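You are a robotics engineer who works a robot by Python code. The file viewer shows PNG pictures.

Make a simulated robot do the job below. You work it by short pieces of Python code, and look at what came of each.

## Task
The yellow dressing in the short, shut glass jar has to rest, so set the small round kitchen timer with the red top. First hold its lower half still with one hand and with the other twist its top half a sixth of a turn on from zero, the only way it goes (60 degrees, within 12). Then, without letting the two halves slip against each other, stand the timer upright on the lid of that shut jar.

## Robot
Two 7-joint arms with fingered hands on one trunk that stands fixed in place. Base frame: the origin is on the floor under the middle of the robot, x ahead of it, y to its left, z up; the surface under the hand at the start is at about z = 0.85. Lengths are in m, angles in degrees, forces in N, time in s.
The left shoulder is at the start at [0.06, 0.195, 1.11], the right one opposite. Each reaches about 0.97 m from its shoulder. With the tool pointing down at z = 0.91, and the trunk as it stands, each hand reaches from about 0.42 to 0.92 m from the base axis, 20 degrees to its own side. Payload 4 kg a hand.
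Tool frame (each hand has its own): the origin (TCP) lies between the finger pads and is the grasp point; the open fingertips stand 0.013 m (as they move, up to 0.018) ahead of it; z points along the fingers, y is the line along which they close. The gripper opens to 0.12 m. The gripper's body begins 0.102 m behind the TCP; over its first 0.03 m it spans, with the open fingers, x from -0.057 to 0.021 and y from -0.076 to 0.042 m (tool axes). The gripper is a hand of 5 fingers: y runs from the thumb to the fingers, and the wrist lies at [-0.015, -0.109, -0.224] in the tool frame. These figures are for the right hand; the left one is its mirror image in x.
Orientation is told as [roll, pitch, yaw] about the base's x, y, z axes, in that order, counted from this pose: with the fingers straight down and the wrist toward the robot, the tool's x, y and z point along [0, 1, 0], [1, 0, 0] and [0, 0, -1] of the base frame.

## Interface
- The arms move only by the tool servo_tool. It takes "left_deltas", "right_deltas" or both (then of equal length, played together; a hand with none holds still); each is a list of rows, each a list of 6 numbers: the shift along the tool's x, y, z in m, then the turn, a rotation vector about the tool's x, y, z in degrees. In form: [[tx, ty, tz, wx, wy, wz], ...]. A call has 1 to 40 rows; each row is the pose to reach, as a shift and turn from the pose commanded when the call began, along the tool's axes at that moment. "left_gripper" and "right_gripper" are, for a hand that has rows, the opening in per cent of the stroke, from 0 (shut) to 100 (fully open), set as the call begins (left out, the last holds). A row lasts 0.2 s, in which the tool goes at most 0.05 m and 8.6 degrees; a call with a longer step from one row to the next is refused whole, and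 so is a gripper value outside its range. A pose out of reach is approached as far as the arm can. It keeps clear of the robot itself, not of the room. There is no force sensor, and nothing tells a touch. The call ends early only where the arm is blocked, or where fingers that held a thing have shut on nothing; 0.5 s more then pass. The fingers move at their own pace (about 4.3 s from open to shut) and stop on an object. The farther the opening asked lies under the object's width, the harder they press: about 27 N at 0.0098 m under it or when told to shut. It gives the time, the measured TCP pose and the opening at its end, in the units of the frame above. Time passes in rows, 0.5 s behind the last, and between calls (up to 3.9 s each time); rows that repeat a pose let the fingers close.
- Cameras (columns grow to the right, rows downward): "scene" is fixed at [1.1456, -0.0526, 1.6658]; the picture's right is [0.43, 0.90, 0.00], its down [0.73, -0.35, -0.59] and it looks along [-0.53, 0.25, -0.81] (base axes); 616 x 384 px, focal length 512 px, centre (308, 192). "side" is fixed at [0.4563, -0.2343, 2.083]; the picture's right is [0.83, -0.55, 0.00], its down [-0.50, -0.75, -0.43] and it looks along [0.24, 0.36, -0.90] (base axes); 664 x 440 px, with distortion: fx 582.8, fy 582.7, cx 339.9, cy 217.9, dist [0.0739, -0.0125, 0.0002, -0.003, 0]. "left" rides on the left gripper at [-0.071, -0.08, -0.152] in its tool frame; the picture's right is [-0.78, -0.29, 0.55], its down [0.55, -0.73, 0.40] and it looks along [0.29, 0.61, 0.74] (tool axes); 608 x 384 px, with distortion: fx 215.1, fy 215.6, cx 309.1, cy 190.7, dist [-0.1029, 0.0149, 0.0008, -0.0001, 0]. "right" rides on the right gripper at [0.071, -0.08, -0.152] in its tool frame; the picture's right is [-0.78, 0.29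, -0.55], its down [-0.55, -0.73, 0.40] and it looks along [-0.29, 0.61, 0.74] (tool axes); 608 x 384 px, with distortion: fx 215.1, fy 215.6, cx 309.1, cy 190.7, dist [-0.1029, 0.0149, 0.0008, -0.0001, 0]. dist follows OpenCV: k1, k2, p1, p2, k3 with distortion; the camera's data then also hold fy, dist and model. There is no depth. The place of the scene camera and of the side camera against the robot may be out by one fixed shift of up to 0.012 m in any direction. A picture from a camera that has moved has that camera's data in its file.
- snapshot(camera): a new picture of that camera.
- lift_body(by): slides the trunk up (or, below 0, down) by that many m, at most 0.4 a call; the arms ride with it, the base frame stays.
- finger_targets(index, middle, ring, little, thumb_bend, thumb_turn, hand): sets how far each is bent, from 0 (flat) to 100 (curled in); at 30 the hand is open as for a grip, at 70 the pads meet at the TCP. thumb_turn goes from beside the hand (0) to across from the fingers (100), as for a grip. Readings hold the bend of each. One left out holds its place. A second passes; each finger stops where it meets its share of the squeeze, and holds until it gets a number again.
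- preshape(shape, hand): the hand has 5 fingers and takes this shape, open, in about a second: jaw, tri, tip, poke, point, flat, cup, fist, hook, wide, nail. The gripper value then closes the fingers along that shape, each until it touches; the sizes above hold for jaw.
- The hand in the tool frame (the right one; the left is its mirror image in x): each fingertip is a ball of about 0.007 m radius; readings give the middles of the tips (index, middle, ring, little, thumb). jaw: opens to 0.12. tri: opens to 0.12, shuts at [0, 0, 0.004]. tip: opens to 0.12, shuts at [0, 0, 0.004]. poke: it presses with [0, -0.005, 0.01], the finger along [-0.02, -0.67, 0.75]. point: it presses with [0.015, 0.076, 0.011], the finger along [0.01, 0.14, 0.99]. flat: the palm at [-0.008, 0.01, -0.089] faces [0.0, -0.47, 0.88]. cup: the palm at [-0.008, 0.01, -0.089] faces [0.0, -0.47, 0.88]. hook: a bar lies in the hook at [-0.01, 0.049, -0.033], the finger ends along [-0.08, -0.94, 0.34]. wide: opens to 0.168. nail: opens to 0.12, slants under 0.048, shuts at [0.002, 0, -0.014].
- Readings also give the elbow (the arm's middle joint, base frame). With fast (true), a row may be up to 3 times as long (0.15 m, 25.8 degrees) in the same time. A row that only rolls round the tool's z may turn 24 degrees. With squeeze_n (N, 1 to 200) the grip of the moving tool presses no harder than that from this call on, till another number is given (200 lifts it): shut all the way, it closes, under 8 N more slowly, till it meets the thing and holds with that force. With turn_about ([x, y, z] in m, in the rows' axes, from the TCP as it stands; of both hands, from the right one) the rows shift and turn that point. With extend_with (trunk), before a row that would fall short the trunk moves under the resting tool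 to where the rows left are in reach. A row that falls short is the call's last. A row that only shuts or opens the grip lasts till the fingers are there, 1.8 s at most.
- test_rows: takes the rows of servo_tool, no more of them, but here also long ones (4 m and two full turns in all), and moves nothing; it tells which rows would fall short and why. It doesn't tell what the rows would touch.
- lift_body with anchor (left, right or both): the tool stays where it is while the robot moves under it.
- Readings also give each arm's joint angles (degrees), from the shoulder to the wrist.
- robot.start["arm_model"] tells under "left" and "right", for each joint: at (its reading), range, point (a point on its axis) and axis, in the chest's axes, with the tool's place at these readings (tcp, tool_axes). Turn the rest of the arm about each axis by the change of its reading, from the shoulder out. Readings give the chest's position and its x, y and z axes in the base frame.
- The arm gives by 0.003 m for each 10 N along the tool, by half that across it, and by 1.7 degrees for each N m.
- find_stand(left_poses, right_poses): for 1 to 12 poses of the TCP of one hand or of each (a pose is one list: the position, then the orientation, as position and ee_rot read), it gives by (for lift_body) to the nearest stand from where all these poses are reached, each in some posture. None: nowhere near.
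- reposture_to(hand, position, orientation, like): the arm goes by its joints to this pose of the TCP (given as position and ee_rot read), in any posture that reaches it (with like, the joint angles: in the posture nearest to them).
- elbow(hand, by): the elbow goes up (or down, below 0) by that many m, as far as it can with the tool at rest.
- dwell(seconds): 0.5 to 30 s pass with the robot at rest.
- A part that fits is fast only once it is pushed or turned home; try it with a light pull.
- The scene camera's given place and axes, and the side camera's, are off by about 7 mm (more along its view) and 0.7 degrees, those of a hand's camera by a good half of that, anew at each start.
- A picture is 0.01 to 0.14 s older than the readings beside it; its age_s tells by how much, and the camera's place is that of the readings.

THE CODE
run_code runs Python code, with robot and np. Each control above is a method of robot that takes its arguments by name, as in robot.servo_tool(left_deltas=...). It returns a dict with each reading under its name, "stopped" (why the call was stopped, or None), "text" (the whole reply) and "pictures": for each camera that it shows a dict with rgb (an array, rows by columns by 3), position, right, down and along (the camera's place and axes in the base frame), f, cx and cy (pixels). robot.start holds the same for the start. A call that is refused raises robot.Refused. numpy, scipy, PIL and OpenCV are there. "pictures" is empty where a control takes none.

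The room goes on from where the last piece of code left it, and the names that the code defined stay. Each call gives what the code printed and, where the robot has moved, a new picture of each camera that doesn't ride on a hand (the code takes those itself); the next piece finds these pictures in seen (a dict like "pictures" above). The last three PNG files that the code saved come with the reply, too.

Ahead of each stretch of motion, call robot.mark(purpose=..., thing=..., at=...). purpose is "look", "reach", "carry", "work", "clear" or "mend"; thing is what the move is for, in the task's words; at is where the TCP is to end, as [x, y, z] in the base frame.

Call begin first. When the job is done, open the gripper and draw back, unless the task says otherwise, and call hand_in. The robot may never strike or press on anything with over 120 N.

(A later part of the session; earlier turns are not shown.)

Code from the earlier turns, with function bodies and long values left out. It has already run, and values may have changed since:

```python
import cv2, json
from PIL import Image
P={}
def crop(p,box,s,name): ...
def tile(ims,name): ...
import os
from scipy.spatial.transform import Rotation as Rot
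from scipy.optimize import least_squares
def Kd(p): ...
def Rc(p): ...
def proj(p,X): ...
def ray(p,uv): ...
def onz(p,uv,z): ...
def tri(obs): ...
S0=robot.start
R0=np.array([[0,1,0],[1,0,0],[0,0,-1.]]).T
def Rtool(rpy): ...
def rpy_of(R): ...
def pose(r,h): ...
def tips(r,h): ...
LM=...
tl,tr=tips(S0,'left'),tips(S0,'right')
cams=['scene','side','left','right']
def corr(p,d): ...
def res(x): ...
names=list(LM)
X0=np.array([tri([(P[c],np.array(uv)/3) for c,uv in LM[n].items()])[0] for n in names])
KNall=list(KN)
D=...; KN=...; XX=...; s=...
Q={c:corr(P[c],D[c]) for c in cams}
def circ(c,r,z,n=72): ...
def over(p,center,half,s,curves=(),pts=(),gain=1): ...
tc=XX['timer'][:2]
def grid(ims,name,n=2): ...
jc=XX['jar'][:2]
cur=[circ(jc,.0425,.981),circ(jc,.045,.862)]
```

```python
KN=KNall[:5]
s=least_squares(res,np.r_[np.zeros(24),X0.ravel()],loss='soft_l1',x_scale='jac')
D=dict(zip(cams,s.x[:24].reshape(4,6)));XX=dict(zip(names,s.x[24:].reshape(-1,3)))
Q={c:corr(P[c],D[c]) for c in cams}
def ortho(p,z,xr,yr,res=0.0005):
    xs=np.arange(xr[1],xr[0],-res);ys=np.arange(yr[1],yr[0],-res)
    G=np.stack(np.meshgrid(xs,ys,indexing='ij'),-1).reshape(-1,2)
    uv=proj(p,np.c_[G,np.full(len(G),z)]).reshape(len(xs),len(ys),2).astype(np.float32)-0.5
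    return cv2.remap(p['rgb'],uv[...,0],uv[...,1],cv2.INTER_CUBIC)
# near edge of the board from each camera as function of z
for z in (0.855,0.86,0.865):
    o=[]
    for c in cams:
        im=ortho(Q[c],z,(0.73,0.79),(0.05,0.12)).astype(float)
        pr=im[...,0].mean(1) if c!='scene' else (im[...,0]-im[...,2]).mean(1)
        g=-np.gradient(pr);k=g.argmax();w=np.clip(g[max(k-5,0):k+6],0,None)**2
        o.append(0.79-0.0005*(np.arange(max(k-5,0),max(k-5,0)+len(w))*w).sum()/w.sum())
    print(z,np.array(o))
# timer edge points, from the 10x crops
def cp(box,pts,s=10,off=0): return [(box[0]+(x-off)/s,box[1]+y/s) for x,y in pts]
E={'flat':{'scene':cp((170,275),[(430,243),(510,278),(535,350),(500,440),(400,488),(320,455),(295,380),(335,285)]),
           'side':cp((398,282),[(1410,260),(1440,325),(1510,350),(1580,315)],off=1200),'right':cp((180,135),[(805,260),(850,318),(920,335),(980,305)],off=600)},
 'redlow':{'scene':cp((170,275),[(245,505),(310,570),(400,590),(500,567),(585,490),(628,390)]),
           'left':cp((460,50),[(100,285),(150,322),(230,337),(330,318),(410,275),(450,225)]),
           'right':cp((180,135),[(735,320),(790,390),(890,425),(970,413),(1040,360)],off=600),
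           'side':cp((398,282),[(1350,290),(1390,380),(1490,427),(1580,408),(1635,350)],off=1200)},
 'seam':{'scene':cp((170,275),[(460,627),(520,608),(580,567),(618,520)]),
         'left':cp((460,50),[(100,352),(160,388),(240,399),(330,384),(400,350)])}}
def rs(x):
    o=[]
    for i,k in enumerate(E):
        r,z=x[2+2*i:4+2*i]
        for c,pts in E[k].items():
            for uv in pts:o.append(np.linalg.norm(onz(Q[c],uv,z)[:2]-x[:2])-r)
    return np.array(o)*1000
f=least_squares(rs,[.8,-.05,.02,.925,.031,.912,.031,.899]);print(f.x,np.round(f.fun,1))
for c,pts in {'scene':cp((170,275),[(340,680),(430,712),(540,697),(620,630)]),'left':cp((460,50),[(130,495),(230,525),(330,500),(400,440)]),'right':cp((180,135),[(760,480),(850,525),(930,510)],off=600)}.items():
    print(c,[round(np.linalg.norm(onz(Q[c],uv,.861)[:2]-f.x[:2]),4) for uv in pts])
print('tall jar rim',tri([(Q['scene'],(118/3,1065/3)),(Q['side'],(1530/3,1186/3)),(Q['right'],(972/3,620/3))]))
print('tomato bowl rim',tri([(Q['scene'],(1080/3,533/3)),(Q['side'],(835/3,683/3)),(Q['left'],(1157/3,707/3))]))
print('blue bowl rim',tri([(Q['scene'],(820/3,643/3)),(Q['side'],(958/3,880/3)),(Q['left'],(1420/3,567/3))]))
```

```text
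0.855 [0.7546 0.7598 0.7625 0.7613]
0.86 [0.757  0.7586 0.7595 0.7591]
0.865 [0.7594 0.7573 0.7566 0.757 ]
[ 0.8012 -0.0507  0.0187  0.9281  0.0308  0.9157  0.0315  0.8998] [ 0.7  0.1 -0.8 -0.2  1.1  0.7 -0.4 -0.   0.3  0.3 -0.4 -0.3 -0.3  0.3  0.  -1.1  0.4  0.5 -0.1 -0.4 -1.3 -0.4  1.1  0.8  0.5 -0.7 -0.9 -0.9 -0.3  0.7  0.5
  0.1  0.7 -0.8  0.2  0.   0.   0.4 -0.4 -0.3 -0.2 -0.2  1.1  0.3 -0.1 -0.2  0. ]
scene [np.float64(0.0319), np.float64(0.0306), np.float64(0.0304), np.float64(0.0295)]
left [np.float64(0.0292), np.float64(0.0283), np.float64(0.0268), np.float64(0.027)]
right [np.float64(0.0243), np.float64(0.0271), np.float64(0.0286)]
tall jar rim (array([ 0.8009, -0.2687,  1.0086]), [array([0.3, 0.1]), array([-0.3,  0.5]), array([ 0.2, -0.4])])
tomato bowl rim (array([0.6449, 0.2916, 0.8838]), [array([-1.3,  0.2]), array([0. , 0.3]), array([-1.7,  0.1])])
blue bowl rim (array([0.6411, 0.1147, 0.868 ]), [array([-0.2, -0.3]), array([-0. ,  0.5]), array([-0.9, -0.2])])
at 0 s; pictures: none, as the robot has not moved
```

```python
AM=S0['arm_model'];CH=np.array(S0['chest position']);CA=np.array(S0['chest axes']).T
def fk(h,q):
    m=AM[h];R=np.eye(3);t=np.zeros(3);pts=[]
    for a,pt,d in zip(m['axis'],m['point'],np.array(q)-m['at']):
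        a=np.array(a);pt=np.array(pt);pts.append(R@pt+t)
        Ri=Rot.from_rotvec(a/np.linalg.norm(a)*np.radians(d)).as_matrix()
        t=t+R@(pt-Ri@pt);R=R@Ri
    return CH+CA@(R@m['tcp']+t),CA@R@np.array(m['tool_axes']).T,CH+np.array(pts)@CA.T
def ik(h,p,R,q0):
    rg=np.array(AM[h]['range'])
    def f(q):
        a,b,_=fk(h,q);return np.r_[(a-p)*1000,np.degrees(Rot.from_matrix(b@R.T).as_rotvec())*3,(q-q0)*0.01]
    s=least_squares(f,q0,bounds=(rg[:,0],rg[:,1]));return s.x,np.abs(s.fun[:6]).max(),fk(h,s.x)[2][3]
def Rside(psi,th=0):
    ps,t=np.radians([psi,th]);z=np.array([np.cos(ps)*np.cos(t),np.sin(ps)*np.cos(t),-np.sin(t)]);y=np.array([np.sin(ps),-np.cos(ps),0]);return np.c_[np.cross(y,z),y,z]
np.set_printoptions(precision=3)
qL=np.array(AM['left']['at']);qR=np.array(AM['right']['at'])
for yaw in (-40,-20,0,15,30): print('pick',yaw,*ik('left',np.array([.801,-.051,.92]),Rtool([0,0,yaw]),qL))
for yaw in (-60,-45,-30,0,15,30,45,75): print('tw',yaw,*ik('left',np.array([.73,0.0,1.05]),Rtool([0,0,yaw]),qL))
for yaw in (-45,-30,-15,0,15): print('jar',yaw,*ik('left',np.array([.832,.346,1.06]),Rtool([0,0,yaw]),qL))
for psi in (30,45,60,75):
  for th in (0,10): print('hold',psi,th,*ik('right',np.array([.73,0,1.01]),Rside(psi,th),qR),rpy_of(Rside(psi,th)))
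np.set_printoptions(precision=4)
def unwrap(p,c,R=np.eye(3),r=0.0312,h=(0,0.064),az=(-180,180),ppd=4,pph=0.00015):
    a=np.radians(np.arange(az[0],az[1],1/ppd));hs=np.arange(h[1],h[0],-pph)
    A,H=np.meshgrid(a,hs);N=np.stack([np.cos(A),np.sin(A),0*A],-1)
    X=c+(N*r+np.stack([0*A,0*A,H],-1))@R.T
    uv=proj(p,X.reshape(-1,3)).reshape(*A.shape,2).astype(np.float32)-.5
    im=cv2.remap(p['rgb'],uv[...,0],uv[...,1],cv2.INTER_CUBIC)
    im[((p['position']-X)*(N@R.T)).sum(-1)<0]=0
    for d in range(int(np.ceil(az[0]/30)*30),az[1],30):
        x=int((d-az[0])*ppd);cv2.line(im,(x,0),(x,12),(0,255,255),1);cv2.putText(im,str(d),(x+2,25),0,.45,(0,255,255))
    return Image.fromarray(im)
T0=np.array([.8012,-.0507,.8625])
grid([unwrap(Q[c],T0,az=(-90,290),pph=.0002) for c in cams],'u.png',1)
```

```text
pick -40 [ -9.333  68.993  22.381  52.156 -37.871  36.533  -6.326] 0.007724625128372742 [0.395 0.161 1.222]
pick -20 [-19.275  65.831   3.506  60.257 -42.052  28.61   26.58 ] 0.0030268725928612426 [0.378 0.126 1.252]
pick 0 [-28.367  68.118 -10.227  60.521 -44.432  31.765  54.45 ] 0.0026322568600733367 [0.364 0.081 1.255]
pick 15 [-31.009  71.634 -12.937  55.994 -46.439  40.953  70.373] 0.003374270752544443 [0.361 0.06  1.24 ]
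pick 30 [-30.866  77.13  -10.97   45.886 -47.995  54.452  81.647] 0.005058514632907853 [0.366 0.045 1.21 ]
tw -60 [ -1.264  50.564  33.053  64.151 -24.668  50.514 -31.696] 0.004715897622818918 [0.352 0.237 1.307]
tw -45 [ -5.711  45.609  24.447  73.049 -29.316  40.172 -11.631] 0.0036972357937902333 [0.333 0.23  1.333]
tw -30 [-14.123  42.508  12.368  79.298 -35.456  33.435  11.011] 0.0023456638576792995 [0.316 0.207 1.356]
tw 0 [-32.25   43.702  -9.926  83.405 -46.508  34.409  54.799] 0.0025420965945190067 [0.293 0.143 1.373]
tw 15 [-36.517  46.649 -13.959  81.021 -48.854  42.14   71.264] 0.0028759104572959977 [0.292 0.118 1.367]
tw 30 [-38.567  50.706 -15.389  75.568 -47.993  52.534  83.523] 0.0030951039911961903 [0.298 0.096 1.354]
tw 45 [-39.071  55.942 -15.669  67.027 -45.26   64.449  93.09 ] 0.003818810038073884 [0.309 0.074 1.332]
tw 75 [-33.732  72.067  -8.151  35.632 -44.664  94.688 108.299] 0.011734970736702524 [0.352 0.043 1.243]
jar -45 [ 19.518  72.338 101.202  22.286 -89.597  78.531 -45.599] 17.465791810223678 [0.387 0.305 1.191]
jar -30 [ 18.507  71.492  93.807  22.304 -89.134  74.632 -30.857] 7.260412328912166 [0.389 0.299 1.193]
jar -15 [ 14.024  62.745  43.679  24.754 -48.538  63.245 -16.759] 0.062445665890282956 [0.383 0.292 1.221]
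jar 0 [  8.949  54.212  16.36   39.808 -35.102  50.887   3.011] 0.01290759269305268 [0.365 0.29  1.263]
jar 15 [  3.349  52.485   4.734  45.449 -38.337  47.901  24.055] 0.009247708055800453 [0.363 0.271 1.279]
hold 30 0 [-17.453  56.011   7.691 104.457  28.512 -77.93   55.125] 0.004988192158646396 [ 0.358 -0.159  1.3  ] [ 90.   0. -60.]
hold 30 10 [-23.95   51.183   1.222 104.369  38.229 -65.754  48.316] 0.005584687432526702 [ 0.333 -0.146  1.332] [ 80.   0. -60.]
hold 45 0 [ -5.398  52.384  13.482 110.235   6.999 -70.409  57.372] 0.004266428735140037 [ 0.36  -0.224  1.298] [ 90.   0. -45.]
hold 45 10 [-13.388  47.258   6.108 110.043  16.086 -58.846  53.076] 0.004553261530850942 [ 0.336 -0.202  1.333] [ 80.   0. -45.]
hold 60 0 [  8.139  51.328  20.605 110.991 -15.981 -59.157  61.225] 0.0034413517703190373 [ 0.356 -0.288  1.281] [ 90.   0. -30.]
hold 60 10 [  0.667  45.738  14.193 111.105  -8.221 -49.624  57.877] 0.003547966851637507 [ 0.338 -0.264  1.319] [ 80.   0. -30.]
hold 75 0 [ 21.18   54.228  28.999 106.795 -42.861 -45.916  71.193] 0.0036677998299669045 [ 0.352 -0.344  1.247] [ 90.   0. -15.]
hold 75 10 [ 16.449  48.479  25.644 107.507 -36.803 -37.746  67.025] 0.0034929754487203722 [ 0.34  -0.328  1.283] [ 80.   0. -15.]
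at 0 s; pictures: u.png
```

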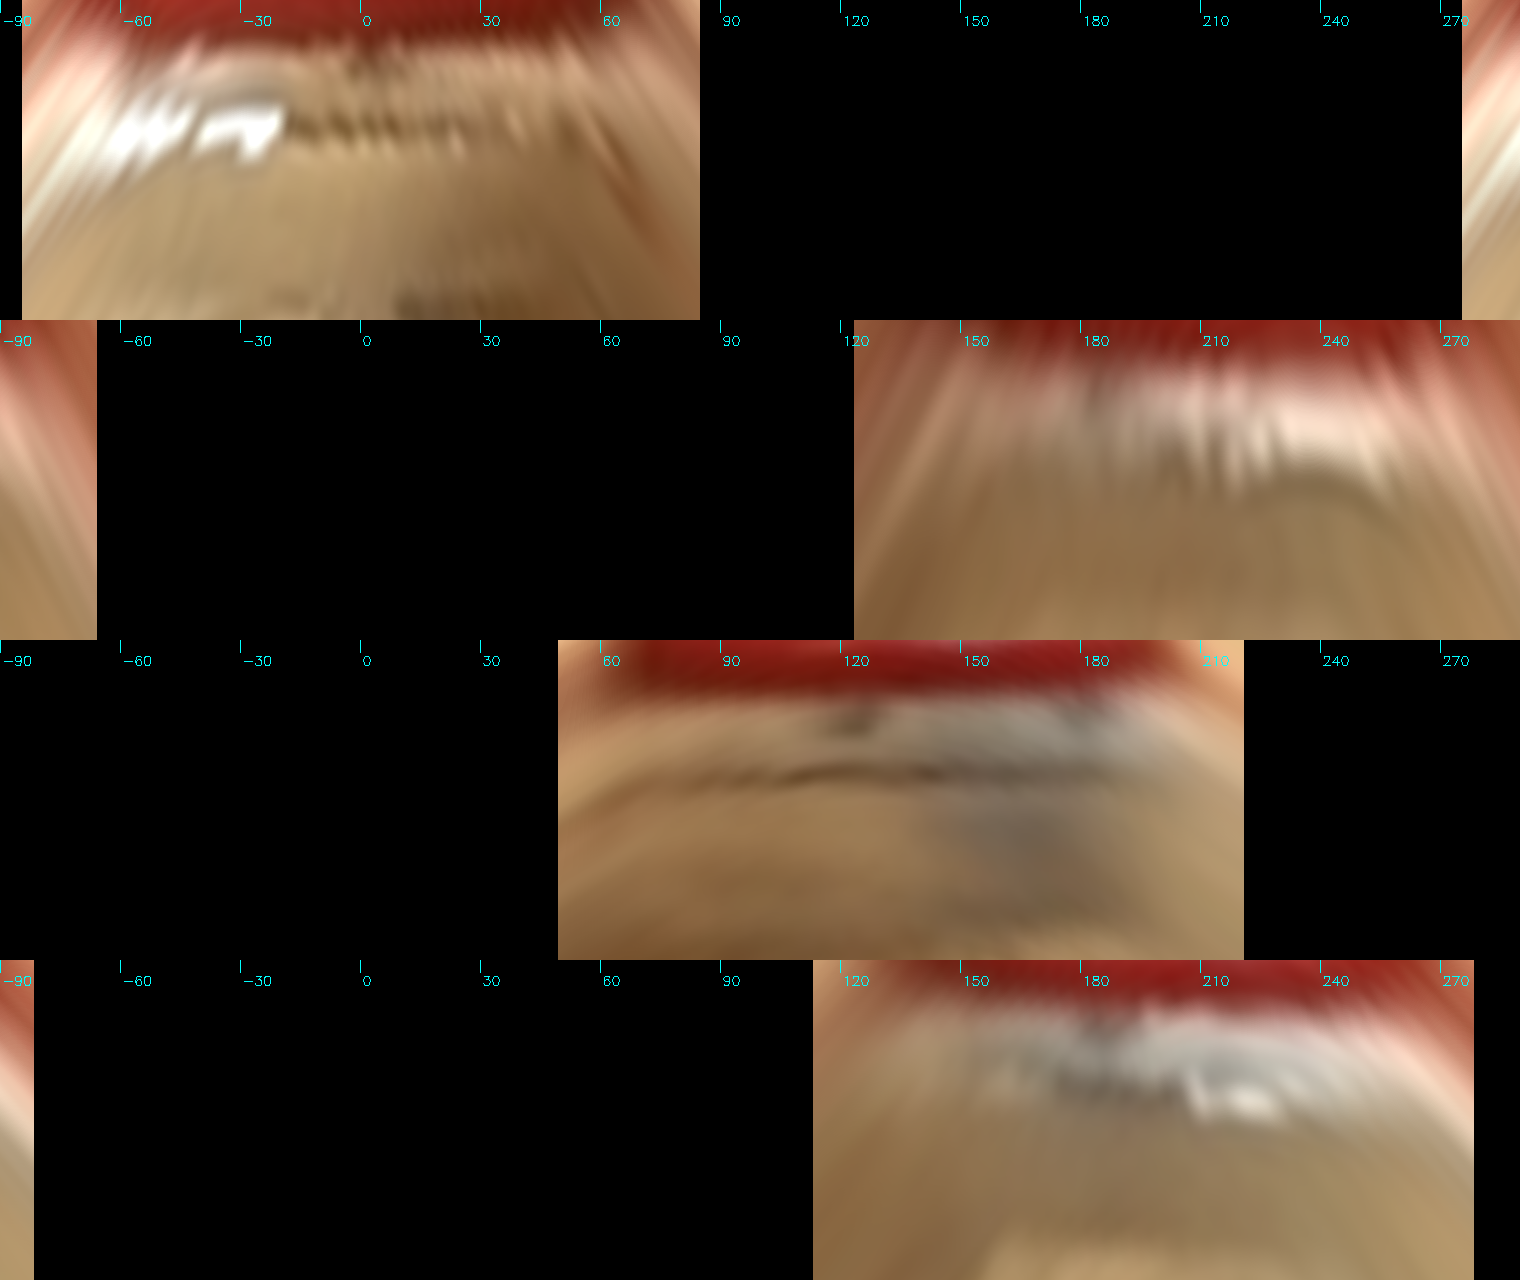

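```python
from scipy.interpolate import PchipInterpolator, CubicSpline
CMD={h:pose(S0,h) for h in('left','right')}
def rel(h,p,R):
    p0,R_=CMD[h];return list(map(float,np.r_[R_.T@(p-p0),Rot.from_matrix(R_.T@R).as_rotvec(degrees=True)]))
def ease(n):
    u=np.arange(1,n+1)/n;return 0.5-0.5*np.cos(np.pi*u)
def bez(C,u):
    C=np.array(C,float)
    while len(C)>1:C=C[:-1]*(1-u)+C[1:]*u
    return C[0]
def path(h,p,R,n,via=()):
    p0,R_=CMD[h];w=Rot.from_matrix(R_.T@R).as_rotvec()
    return [(bez([p0,*via,p],u),R_@Rot.from_rotvec(w*u).as_matrix()) for u in ease(n)]
def rows(**ps): return {h+'_deltas':[rel(h,*x) for x in v] for h,v in ps.items() if v is not None}
def go(left=None,right=None,**kw):
    global last
    last=robot.servo_tool(**rows(left=left,right=right),**kw)
    for h,v in(('left',left),('right',right)):
        if v is not None: CMD[h]=v[-1] if not last['stopped'] else pose(last,h)
    print(last['text']);return last
def snap(*cs): return {c:corr(robot.snapshot(camera=c)['pictures'][c],D[c]) for c in (cs or cams)}
YAW0=15;PSI=55
RL=Rtool([0,0,YAW0]);RR=Rside(PSI,0)
pl=path('left',np.array([*T0[:2],0.975])-RL[:,0]*0.0013,RL,16,via=[(0.78,-0.02,1.10)])
pr=path('right',np.array([0.625,-0.165,1.01]),RR,18)
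pl=path('left',np.array([*T0[:2],0.975])-RL[:,0]*0.0013,RL,18,via=[(0.66,0.25,1.13),(0.80,-0.03,1.07)])
for v in(pl,pr):print(max(np.linalg.norm(a[0]-b[0]) for a,b in zip(v,v[1:])),max(np.degrees(Rot.from_matrix(a[1].T@b[1]).magnitude()) for a,b in zip(v,v[1:])))
HP=np.array([[.006,.067,.005],[-.043,.069,-.018],[0,-.067,0],[.071,-.08,-.152],[-.015,-.109,-.224],[-.015,-.02,-.12],[.015,.06,-.06],[-.05,.05,-.07],[0,-.06,-.06]])
for a,b in zip(pl,pr):
    A=a[0]+(HP*[-1,1,1])@a[1].T;B=b[0]+HP@b[1].T
    print(round(np.linalg.norm(A[:,None]-B,axis=2).min(),3),round(B[:,2].min(),3),round(np.linalg.norm(B[:,:2]-[.801,-.269],axis=1).min(),3),end=' | ')
print(robot.test_rows(**rows(left=pl,right=pr))['text'])
```

```text
0.050472025202658935 1.3023901080570703
0.012169686881973061 8.27504540708671
0.365 1.141 0.094 | 0.362 1.139 0.094 | 0.357 1.135 0.096 | 0.348 1.127 0.098 | 0.335 1.118 0.1 | 0.318 1.106 0.103 | 0.3 1.094 0.107 | 0.282 1.082 0.111 | 0.268 1.07 0.115 | 0.237 1.052 0.119 | 0.204 1.034 0.123 | 0.18 1.018 0.127 | 0.164 1.003 0.13 | 0.153 0.99 0.133 | 0.146 0.978 0.135 | 0.142 0.968 0.136 | 0.14 0.962 0.137 | 0.139 0.96 0.137 | every row is in reach
left fingertips at the last pose, as now bent (base frame): [[0.867, -0.04, 0.972], [0.862, -0.024, 0.972], [0.859, -0.007, 0.977], [0.856, 0.007, 0.995], [0.736, -0.069, 0.975]]
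right fingertips at the last pose, as now bent (base frame): [[0.682, -0.2, 1.017], [0.682, -0.2, 1.0], [0.68, -0.205, 0.983], [0.671, -0.22, 0.968], [0.571, -0.126, 1.011]]
at 0 s; pictures: scene, side
```

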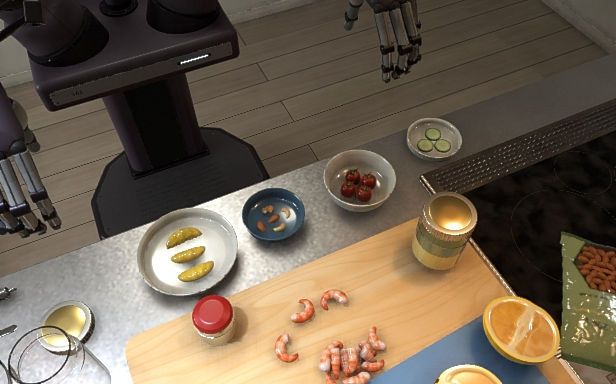

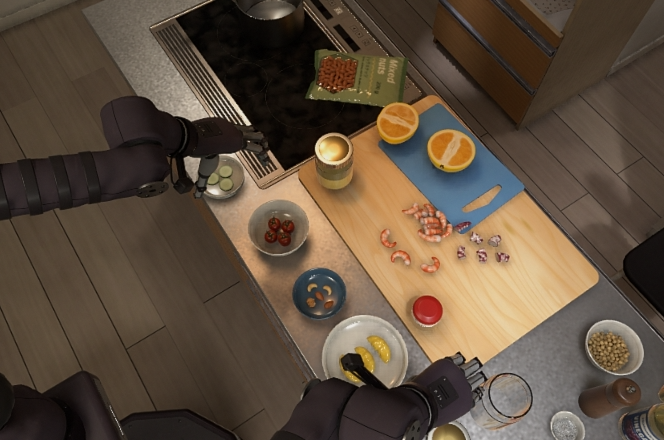

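```python
tgt=np.array([*T0[:2],0.965])-RL[:,0]*0.0013
robot.mark(purpose='reach',thing='kitchen timer with the red top',at=[float(tgt[0]),float(tgt[1]),0.918])
robot.preshape(shape='tri',hand='left');robot.preshape(shape='tri',hand='right')
pr=path('right',np.array([0.625,-0.165,1.01]),RR,20)
pl=path('left',tgt,RL,20,via=[(0.66,0.25,1.13),(0.80,-0.03,1.07)])
go(left=pl,right=pr,left_gripper=72,right_gripper=80)
V=snap()
cur=[circ(T0,.0187,.9281,36),circ(T0,.0308,.9157,36),circ(T0,.0315,.8998,36)]
grid([over(V[c],T0+[0,0,.04],64,6,cur) for c in ('left','right')],'o.png')
grid([unwrap(V[c],T0,az=(90,330),ppd=6,pph=.00013) for c in ('left','right')],'u.png',1)
grid([Image.fromarray(V[c]['rgb']) for c in ('left','right')],'h.png')
```

```text
t: 7.4
left_position: [0.8008, -0.0507, 0.9664]
left_ee_rot: [-0.3, 0.0, 15.1]
left_width: 0.0865
left_shape: tri
left_bend: [41.0, 41.0, 95.0, 96.0, 41.0, 99.0]
left_fingertips: [[-0.0086, 0.0501, 0.0054], [0.0077, 0.0503, 0.0046], [0.0243, -0.0093, -0.0654], [0.0375, -0.0101, -0.0737], [0.0003, -0.0506, 0.0044]]
left_joint angles: [-27.9, 66.3, -3.5, 57.2, -54.7, 46.8, 71.2]
left_elbow: [0.3602, 0.0844, 1.2647]
right_position: [0.6239, -0.166, 1.0108]
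right_ee_rot: [90.1, 0.2, -35.0]
right_width: 0.0964
right_shape: tri
right_bend: [38.0, 38.0, 95.0, 96.0, 38.0, 98.0]
right_fingertips: [[0.0074, 0.0559, 0.005], [-0.0087, 0.0552, 0.0059], [-0.024, -0.0092, -0.0657], [-0.0369, -0.0118, -0.0732], [0.0003, -0.0556, 0.0039]]
right_joint angles: [62.9, 48.9, 56.8, 134.8, -28.3, -52.3, 42.7]
right_elbow: [0.2166, -0.4889, 1.2341]
left joints allow a turn about the tool's z of: [70.0, -20.0]
right joints allow a turn about the tool's z of: [210.0, -320.0]
trunk travel left (down, up): [-0.532, 0.058]
chest position: [0.0021, -0.0009, 1.1097]
chest axes: [[1.0, 0.0, -0.0024], [0.0, 1.0, 0.0013], [0.0024, -0.0013, 1.0]]
at 7 s; pictures: scene, side, o.png, u.png, h.png
```

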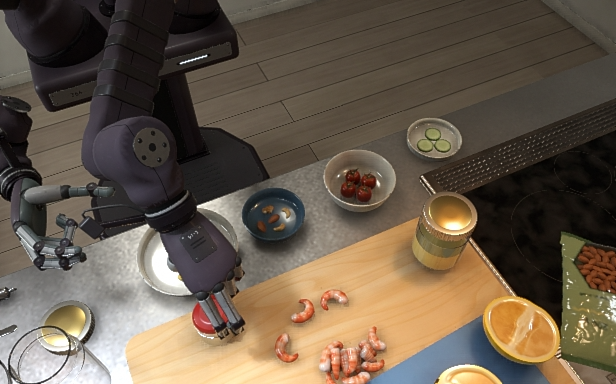

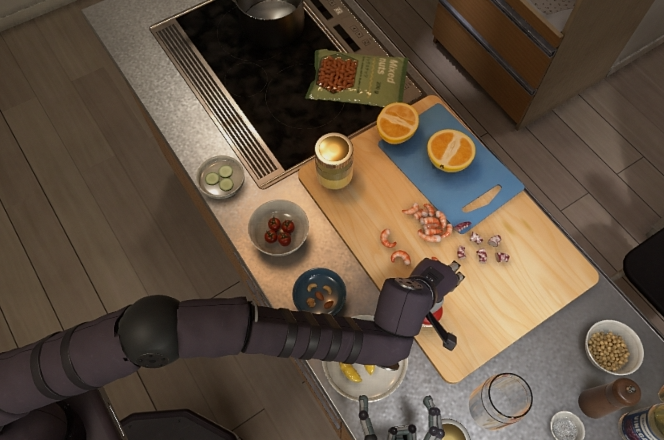

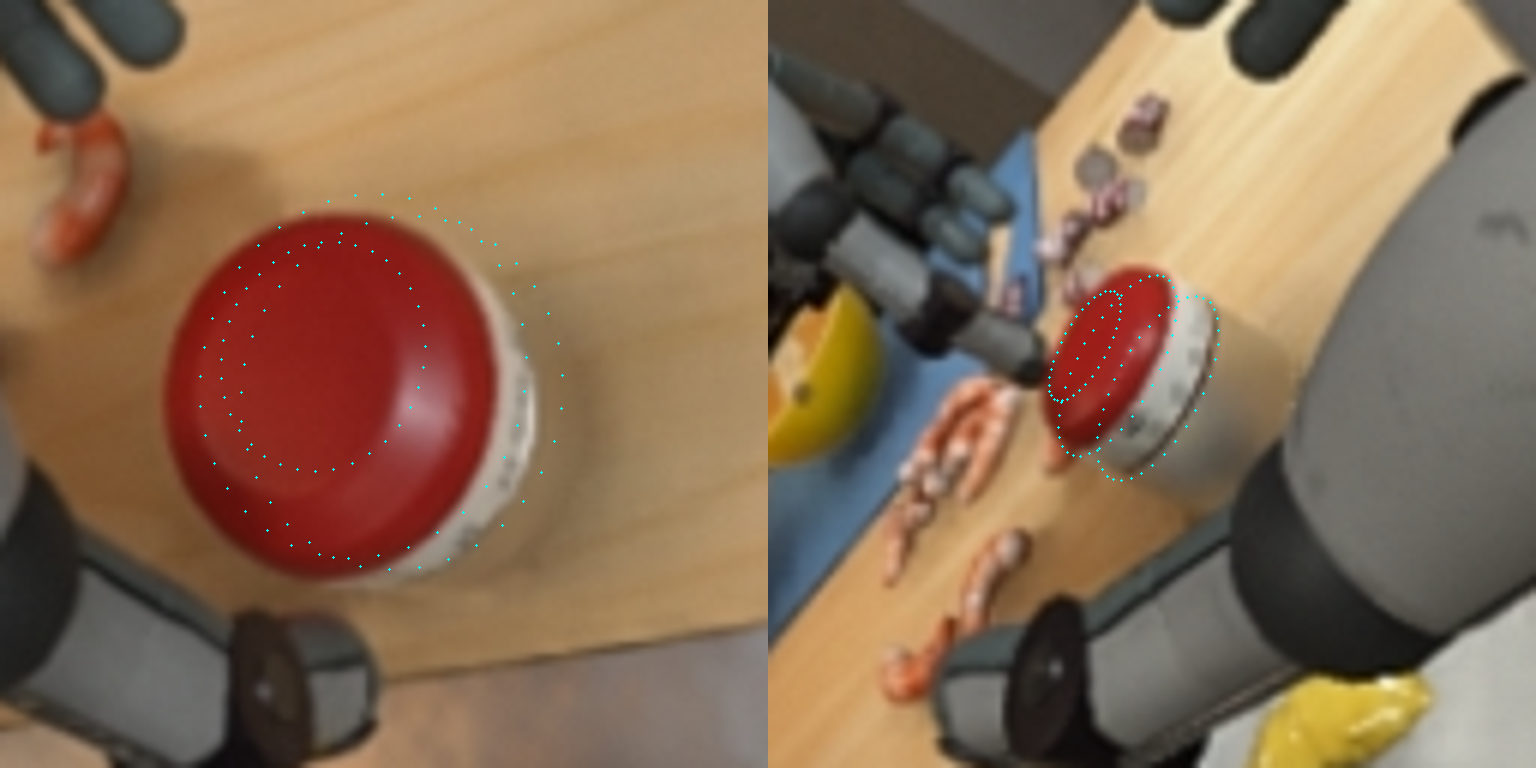

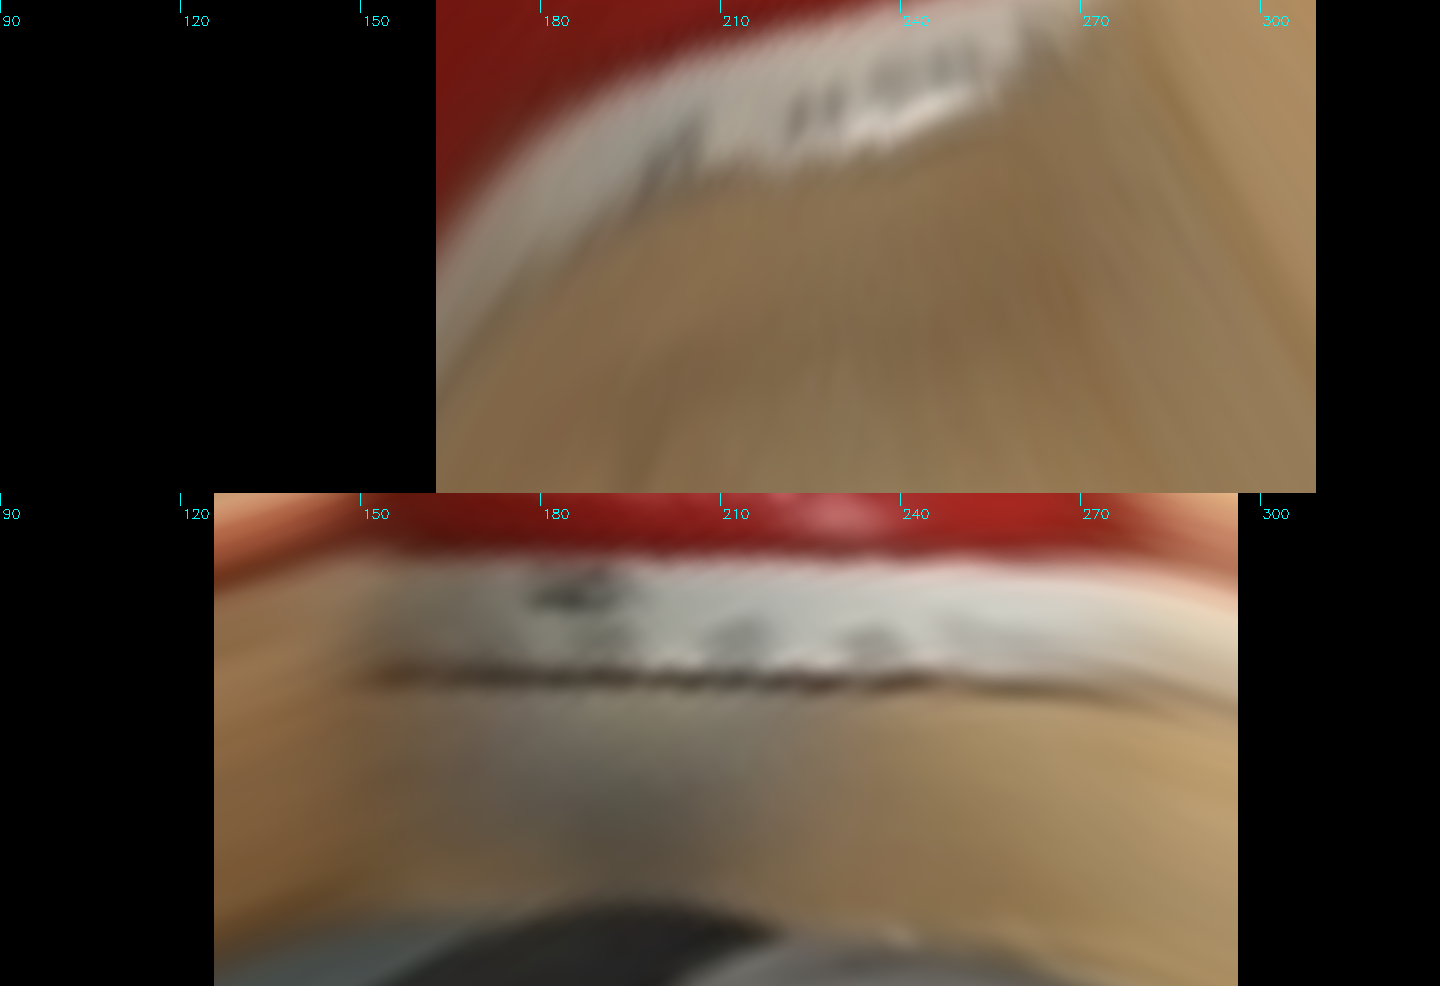

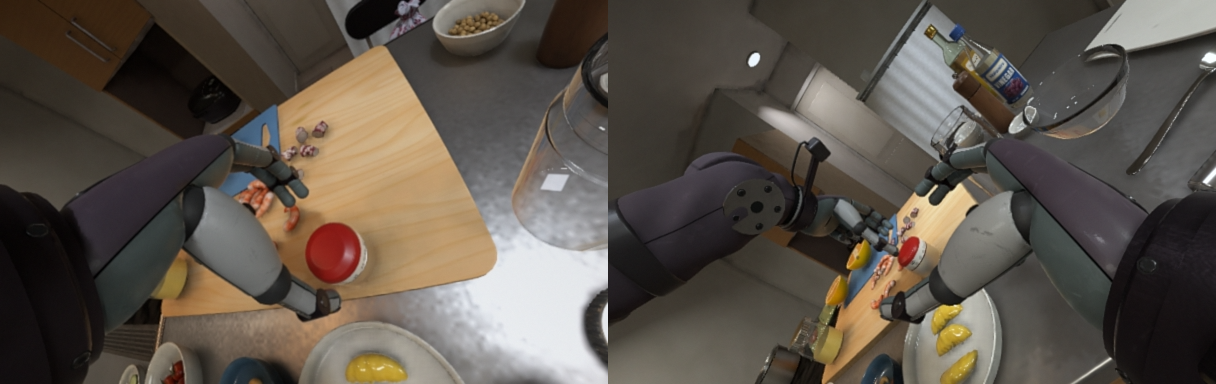

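```python
R1=last
P1={c:robot.snapshot(camera=c)['pictures'][c] for c in cams}
crop(P1['left'],(220,90,460,384),5,'l1.png');crop(P1['right'],(200,150,400,384),6,'r1.png')
tile([crop(P1['scene'],(0,160,260,360),4,'x.png'),crop(P1['side'],(340,240,480,440),4,'x.png')],'s1.png');os.remove('x.png')
```

```text
at 7 s; pictures: l1.png, r1.png, s1.png
```

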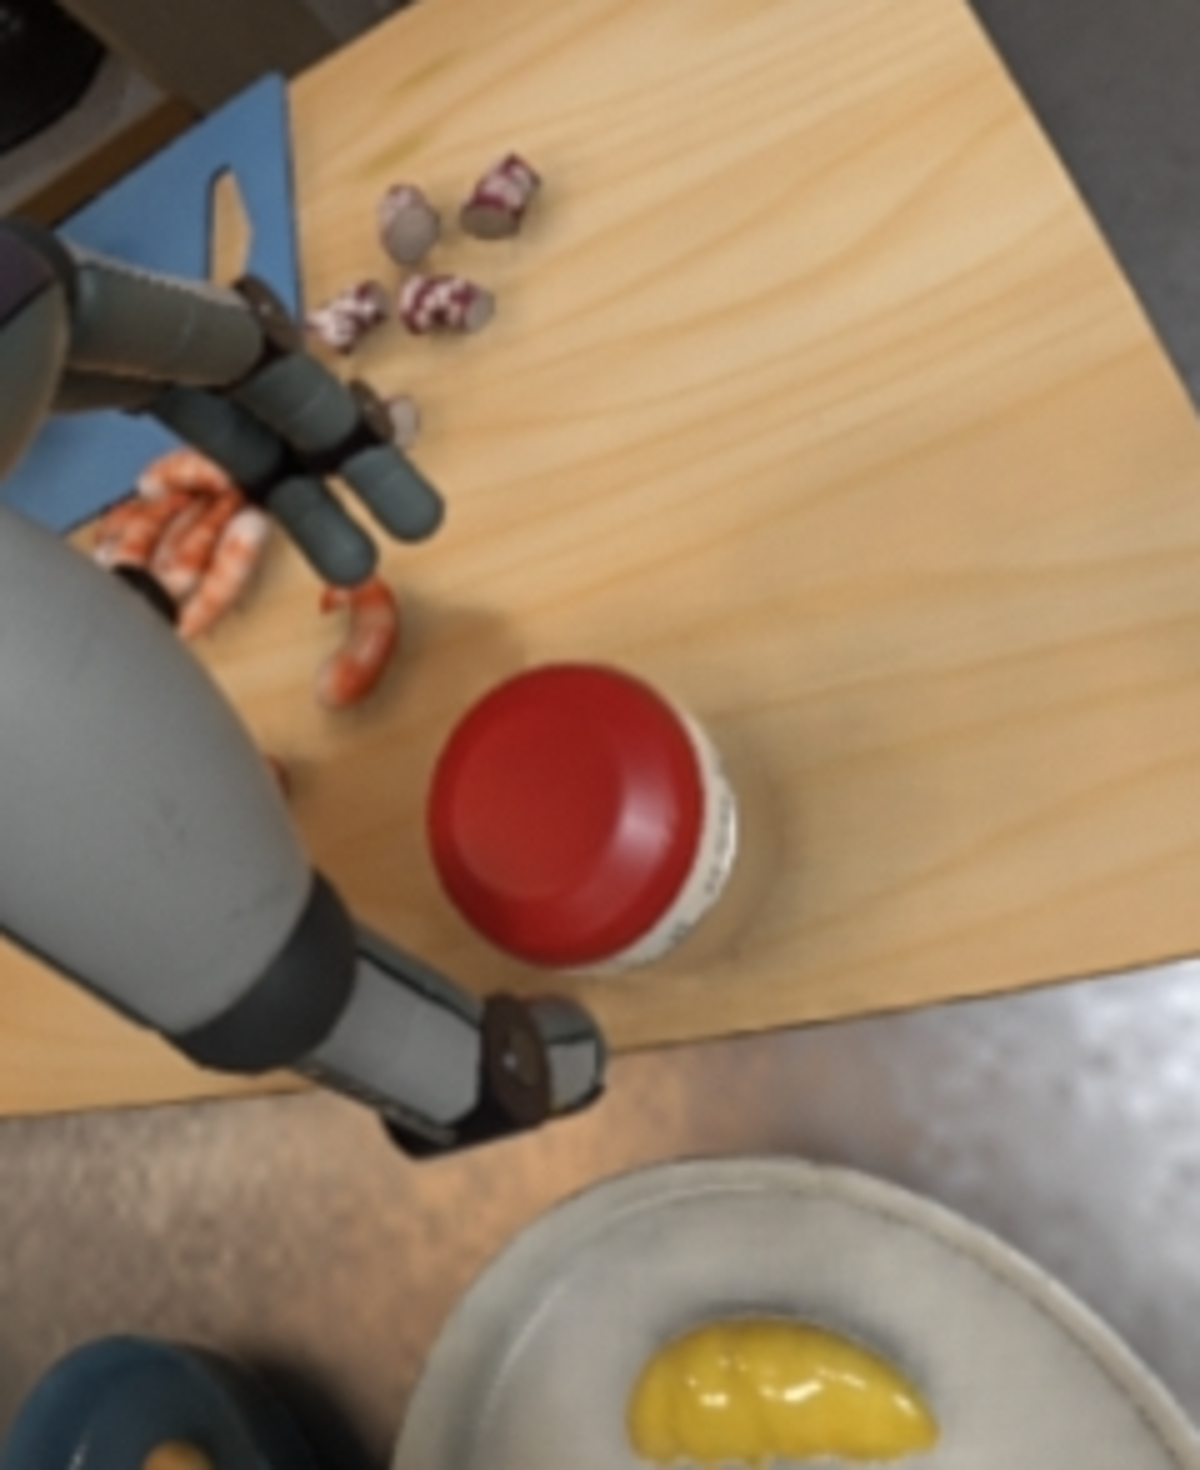

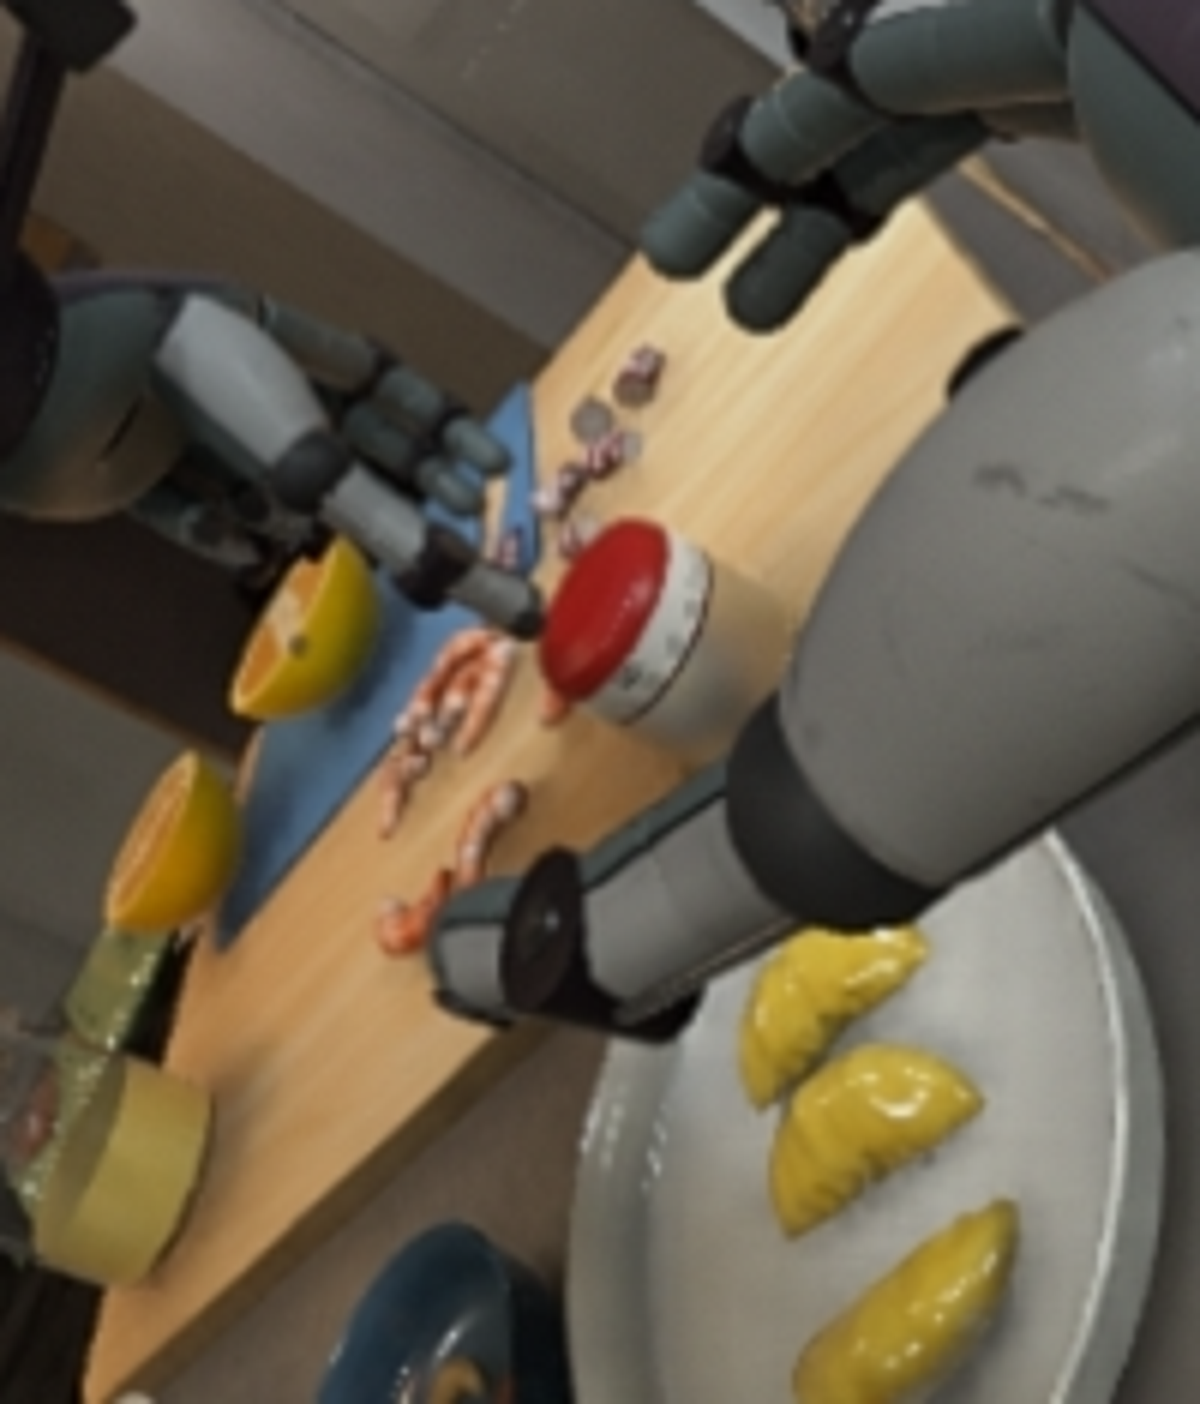

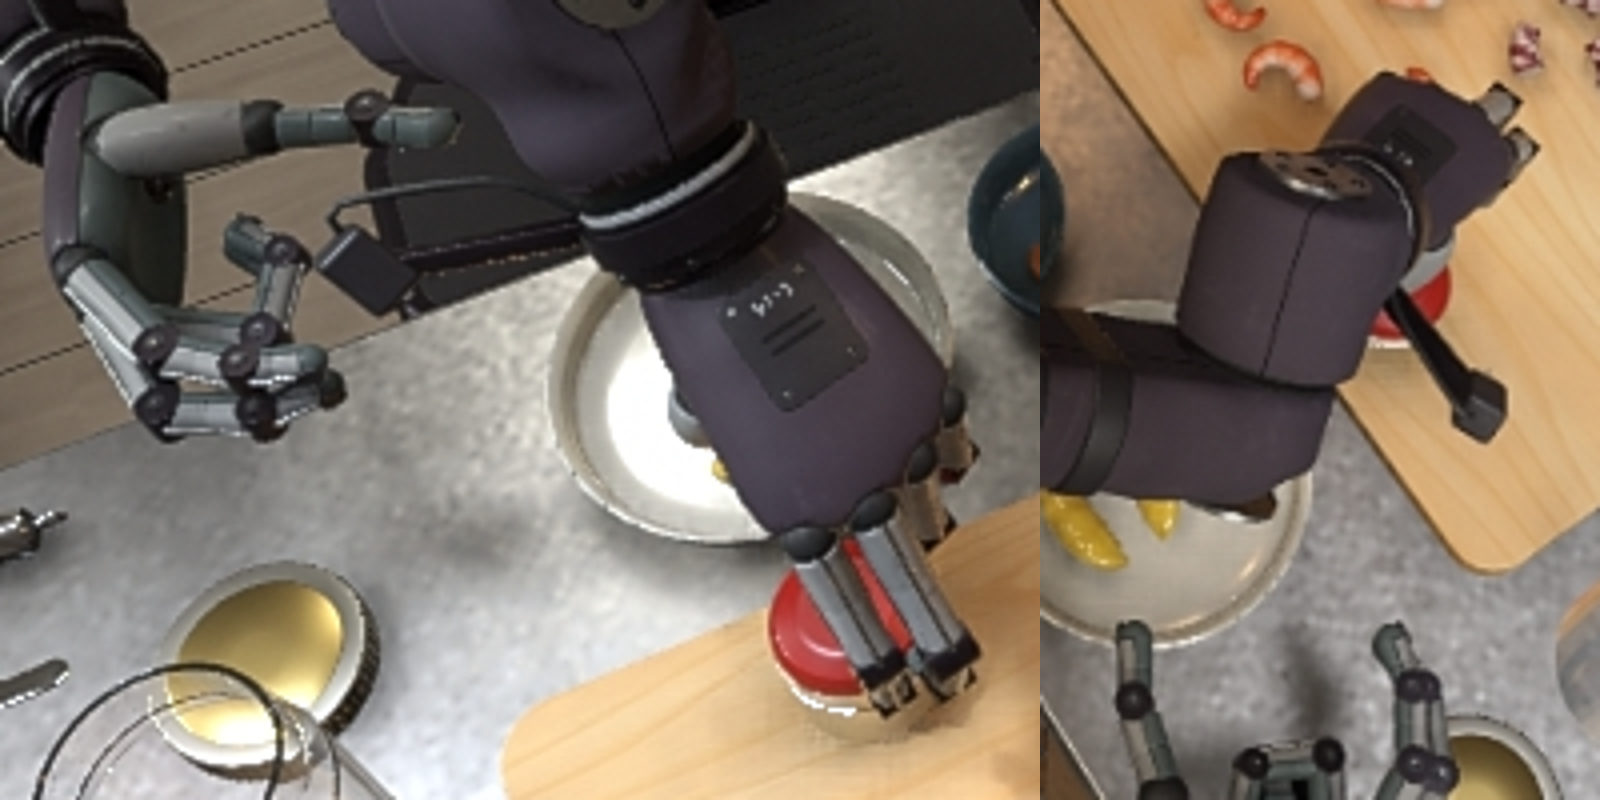

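```python
l1=lambda x,y:(220+x/5,90+y/5); r1=lambda x,y:(200+x/6,150+y/6)
VW={c:(c,P[c]) for c in cams};VW['l1']=('left',P1['left']);VW['r1']=('right',P1['right'])
OB={n:{c:tuple(np.array(uv)/3) for c,uv in LM[n].items()} for n in LM if n!='timer'}
OB['p2'].update(l1=l1(443,303),r1=r1(610,452));OB['p3'].update(l1=l1(502,198),r1=r1(640,377));OB['p4'].update(l1=l1(347,318),r1=r1(560,490));OB['p5'].update(l1=l1(407,223),r1=r1(592,420))
OB['h2'].update(l1=l1(227,168));OB['stem'].update(r1=r1(298,646))
tl1,tr1=tips(R1,'left'),tips(R1,'right')
KN2=[(c,X,tuple(np.array(uv)/3),2) for c,X,uv in KNall]+[('l1',tl1[0],l1(410,509),1),('l1',tl1[1],l1(345,555),1),('l1',tl1[4],l1(565,1040),2),
 ('r1',tr1[0],r1(680,243),1),('r1',tr1[1],r1(760,297),1),('r1',tr1[4],r1(478,935),2),('r1',tl1[0],r1(494,458),1),('r1',tl1[1],r1(468,500),1),('r1',tl1[4],r1(520,605),1),
 ('scene',tr1[4],(110,160+127/4),1),('scene',tr1[0],(78,160+361/4),1),('side',tr1[4],(340+93/4,240+638/4),1),('side',tr1[0],(340+351/4,240+160),1)]
E['flat']['l1']=[l1(*u) for u in [(620,800),(605,855),(560,890),(510,897),(470,875),(452,830)]]
E['redlow']['l1']=[l1(*u) for u in [(672,700),(700,770),(703,830),(682,895),(640,945),(580,966)]]
E['seam']['l1']=[l1(*u) for u in [(737,830),(722,890),(680,945),(620,972)]]
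E['redlow']['r1']=[r1(*u) for u in [(668,545),(660,600),(630,655),(590,697)]]
E['seam']['r1']=[r1(*u) for u in [(712,570),(703,625),(672,683),(630,721)]]
nm=list(OB)
def res2(x):
    Dd=dict(zip(cams,x[:24].reshape(4,6)));t=x[24:32];X=x[32:].reshape(-1,3);Qv={k:corr(p,Dd[c]) for k,(c,p) in VW.items()};o=[]
    for n,Xi in zip(nm,X):
        for c,uv in OB[n].items(): o+=list((proj(Qv[c],Xi)[0]-uv)/0.6)
    for c,Xi,uv,sg in KN2: o+=list((proj(Qv[c],Xi)[0]-uv)/sg)
    for i,k in enumerate(E):
        r,z=t[2+2*i:4+2*i]
        for c,pts in E[k].items():
            for uv in pts:o.append((np.linalg.norm(onz(Qv[c],uv,z)[:2]-t[:2])-r)/.001)
    for i,c in enumerate(cams):
        o+=list(Dd[c][:3]/([.007,.007,.009] if i<2 else [.003,.003,.004]))+list(Dd[c][3:]/(.45 if i<2 else .3))
    return np.array(o)
s2=least_squares(res2,np.r_[s.x[:24],f.x,np.ravel([XX[n] for n in nm])],loss='soft_l1',x_scale='jac')
D=dict(zip(cams,s2.x[:24].reshape(4,6)));print(D,s2.cost,s2.x[24:32]);X2=dict(zip(nm,s2.x[32:].reshape(-1,3)));print(X2['jar'],X2['h1'])
Qv={k:corr(p,D[c]) for k,(c,p) in VW.items()}
for c,Xi,uv,sg in KN2: print(c,np.round(proj(Qv[c],Xi)[0]-uv,1),end='; ')
t=s2.x[24:32];cur=[circ(t,t[2],t[3],36),circ(t,t[4],t[5],36),circ(t,t[6],t[7],36),circ(t,.030,.8625,36)]
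grid([over(Qv[c],T0+[0,0,.04],48,8,cur) for c in ('l1','r1')],'o.png')
for z in (0.86,0.865):
    o=[]
    for c in cams:
        im=ortho(Qv[c],z,(0.73,0.79),(0.05,0.12)).astype(float)
        pr_=im[...,0].mean(1) if c!='scene' else (im[...,0]-im[...,2]).mean(1)
        g=-np.gradient(pr_);k=g.argmax();w=np.clip(g[max(k-5,0):k+6],0,None)**2
        o.append(0.79-0.0005*(np.arange(max(k-5,0),max(k-5,0)+len(w))*w).sum()/w.sum())
    print(z,np.array(o))
```

```text
{'scene': array([ 0.0012,  0.0029,  0.0122,  0.3865, -0.2431,  0.0156]), 'side': array([ 0.0041,  0.0006,  0.0061,  0.0254, -0.0103, -0.0704]), 'left': array([ 0.0075, -0.0003, -0.0011,  0.0879,  0.1292,  0.1572]), 'right': array([-0.0027, -0.0016, -0.0024,  0.0169,  0.1585,  0.3765])} 39.07166339494772 [ 0.7985 -0.0506  0.0187  0.9308  0.0308  0.9191  0.0311  0.9028]
[0.8296 0.342  0.9848] [1.0229 0.1006 0.8705]
scene [0.9 0.8]; scene [0.9 0.5]; scene [2.5 1.1]; scene [-0.2  1. ]; side [-0.4  1.2]; left [-2.8 -1.9]; left [1.  2.3]; left [0.5 2.3]; left [0.2 1.5]; right [ 0.7 -3.3]; right [-3.8 -1.1]; right [-3.7 -0.7]; right [-3.  -1.1]; l1 [-0.4  0.2]; l1 [-0.3 -0.6]; l1 [-4.1  1.1]; r1 [0.5 0.1]; r1 [-1.5  0.3]; r1 [1.4 1.9]; r1 [0.  1.2]; r1 [-0.4  0.5]; r1 [-0.4  1.5]; scene [-0.9  0.2]; scene [-0.7  1.3]; side [ 0.4 -0.5]; side [ 0.1 -0.4]; 0.86 [0.7525 0.7571 0.7594 0.7583]
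0.865 [0.755  0.7559 0.7564 0.7561]
at 7 s; pictures: o.png
```

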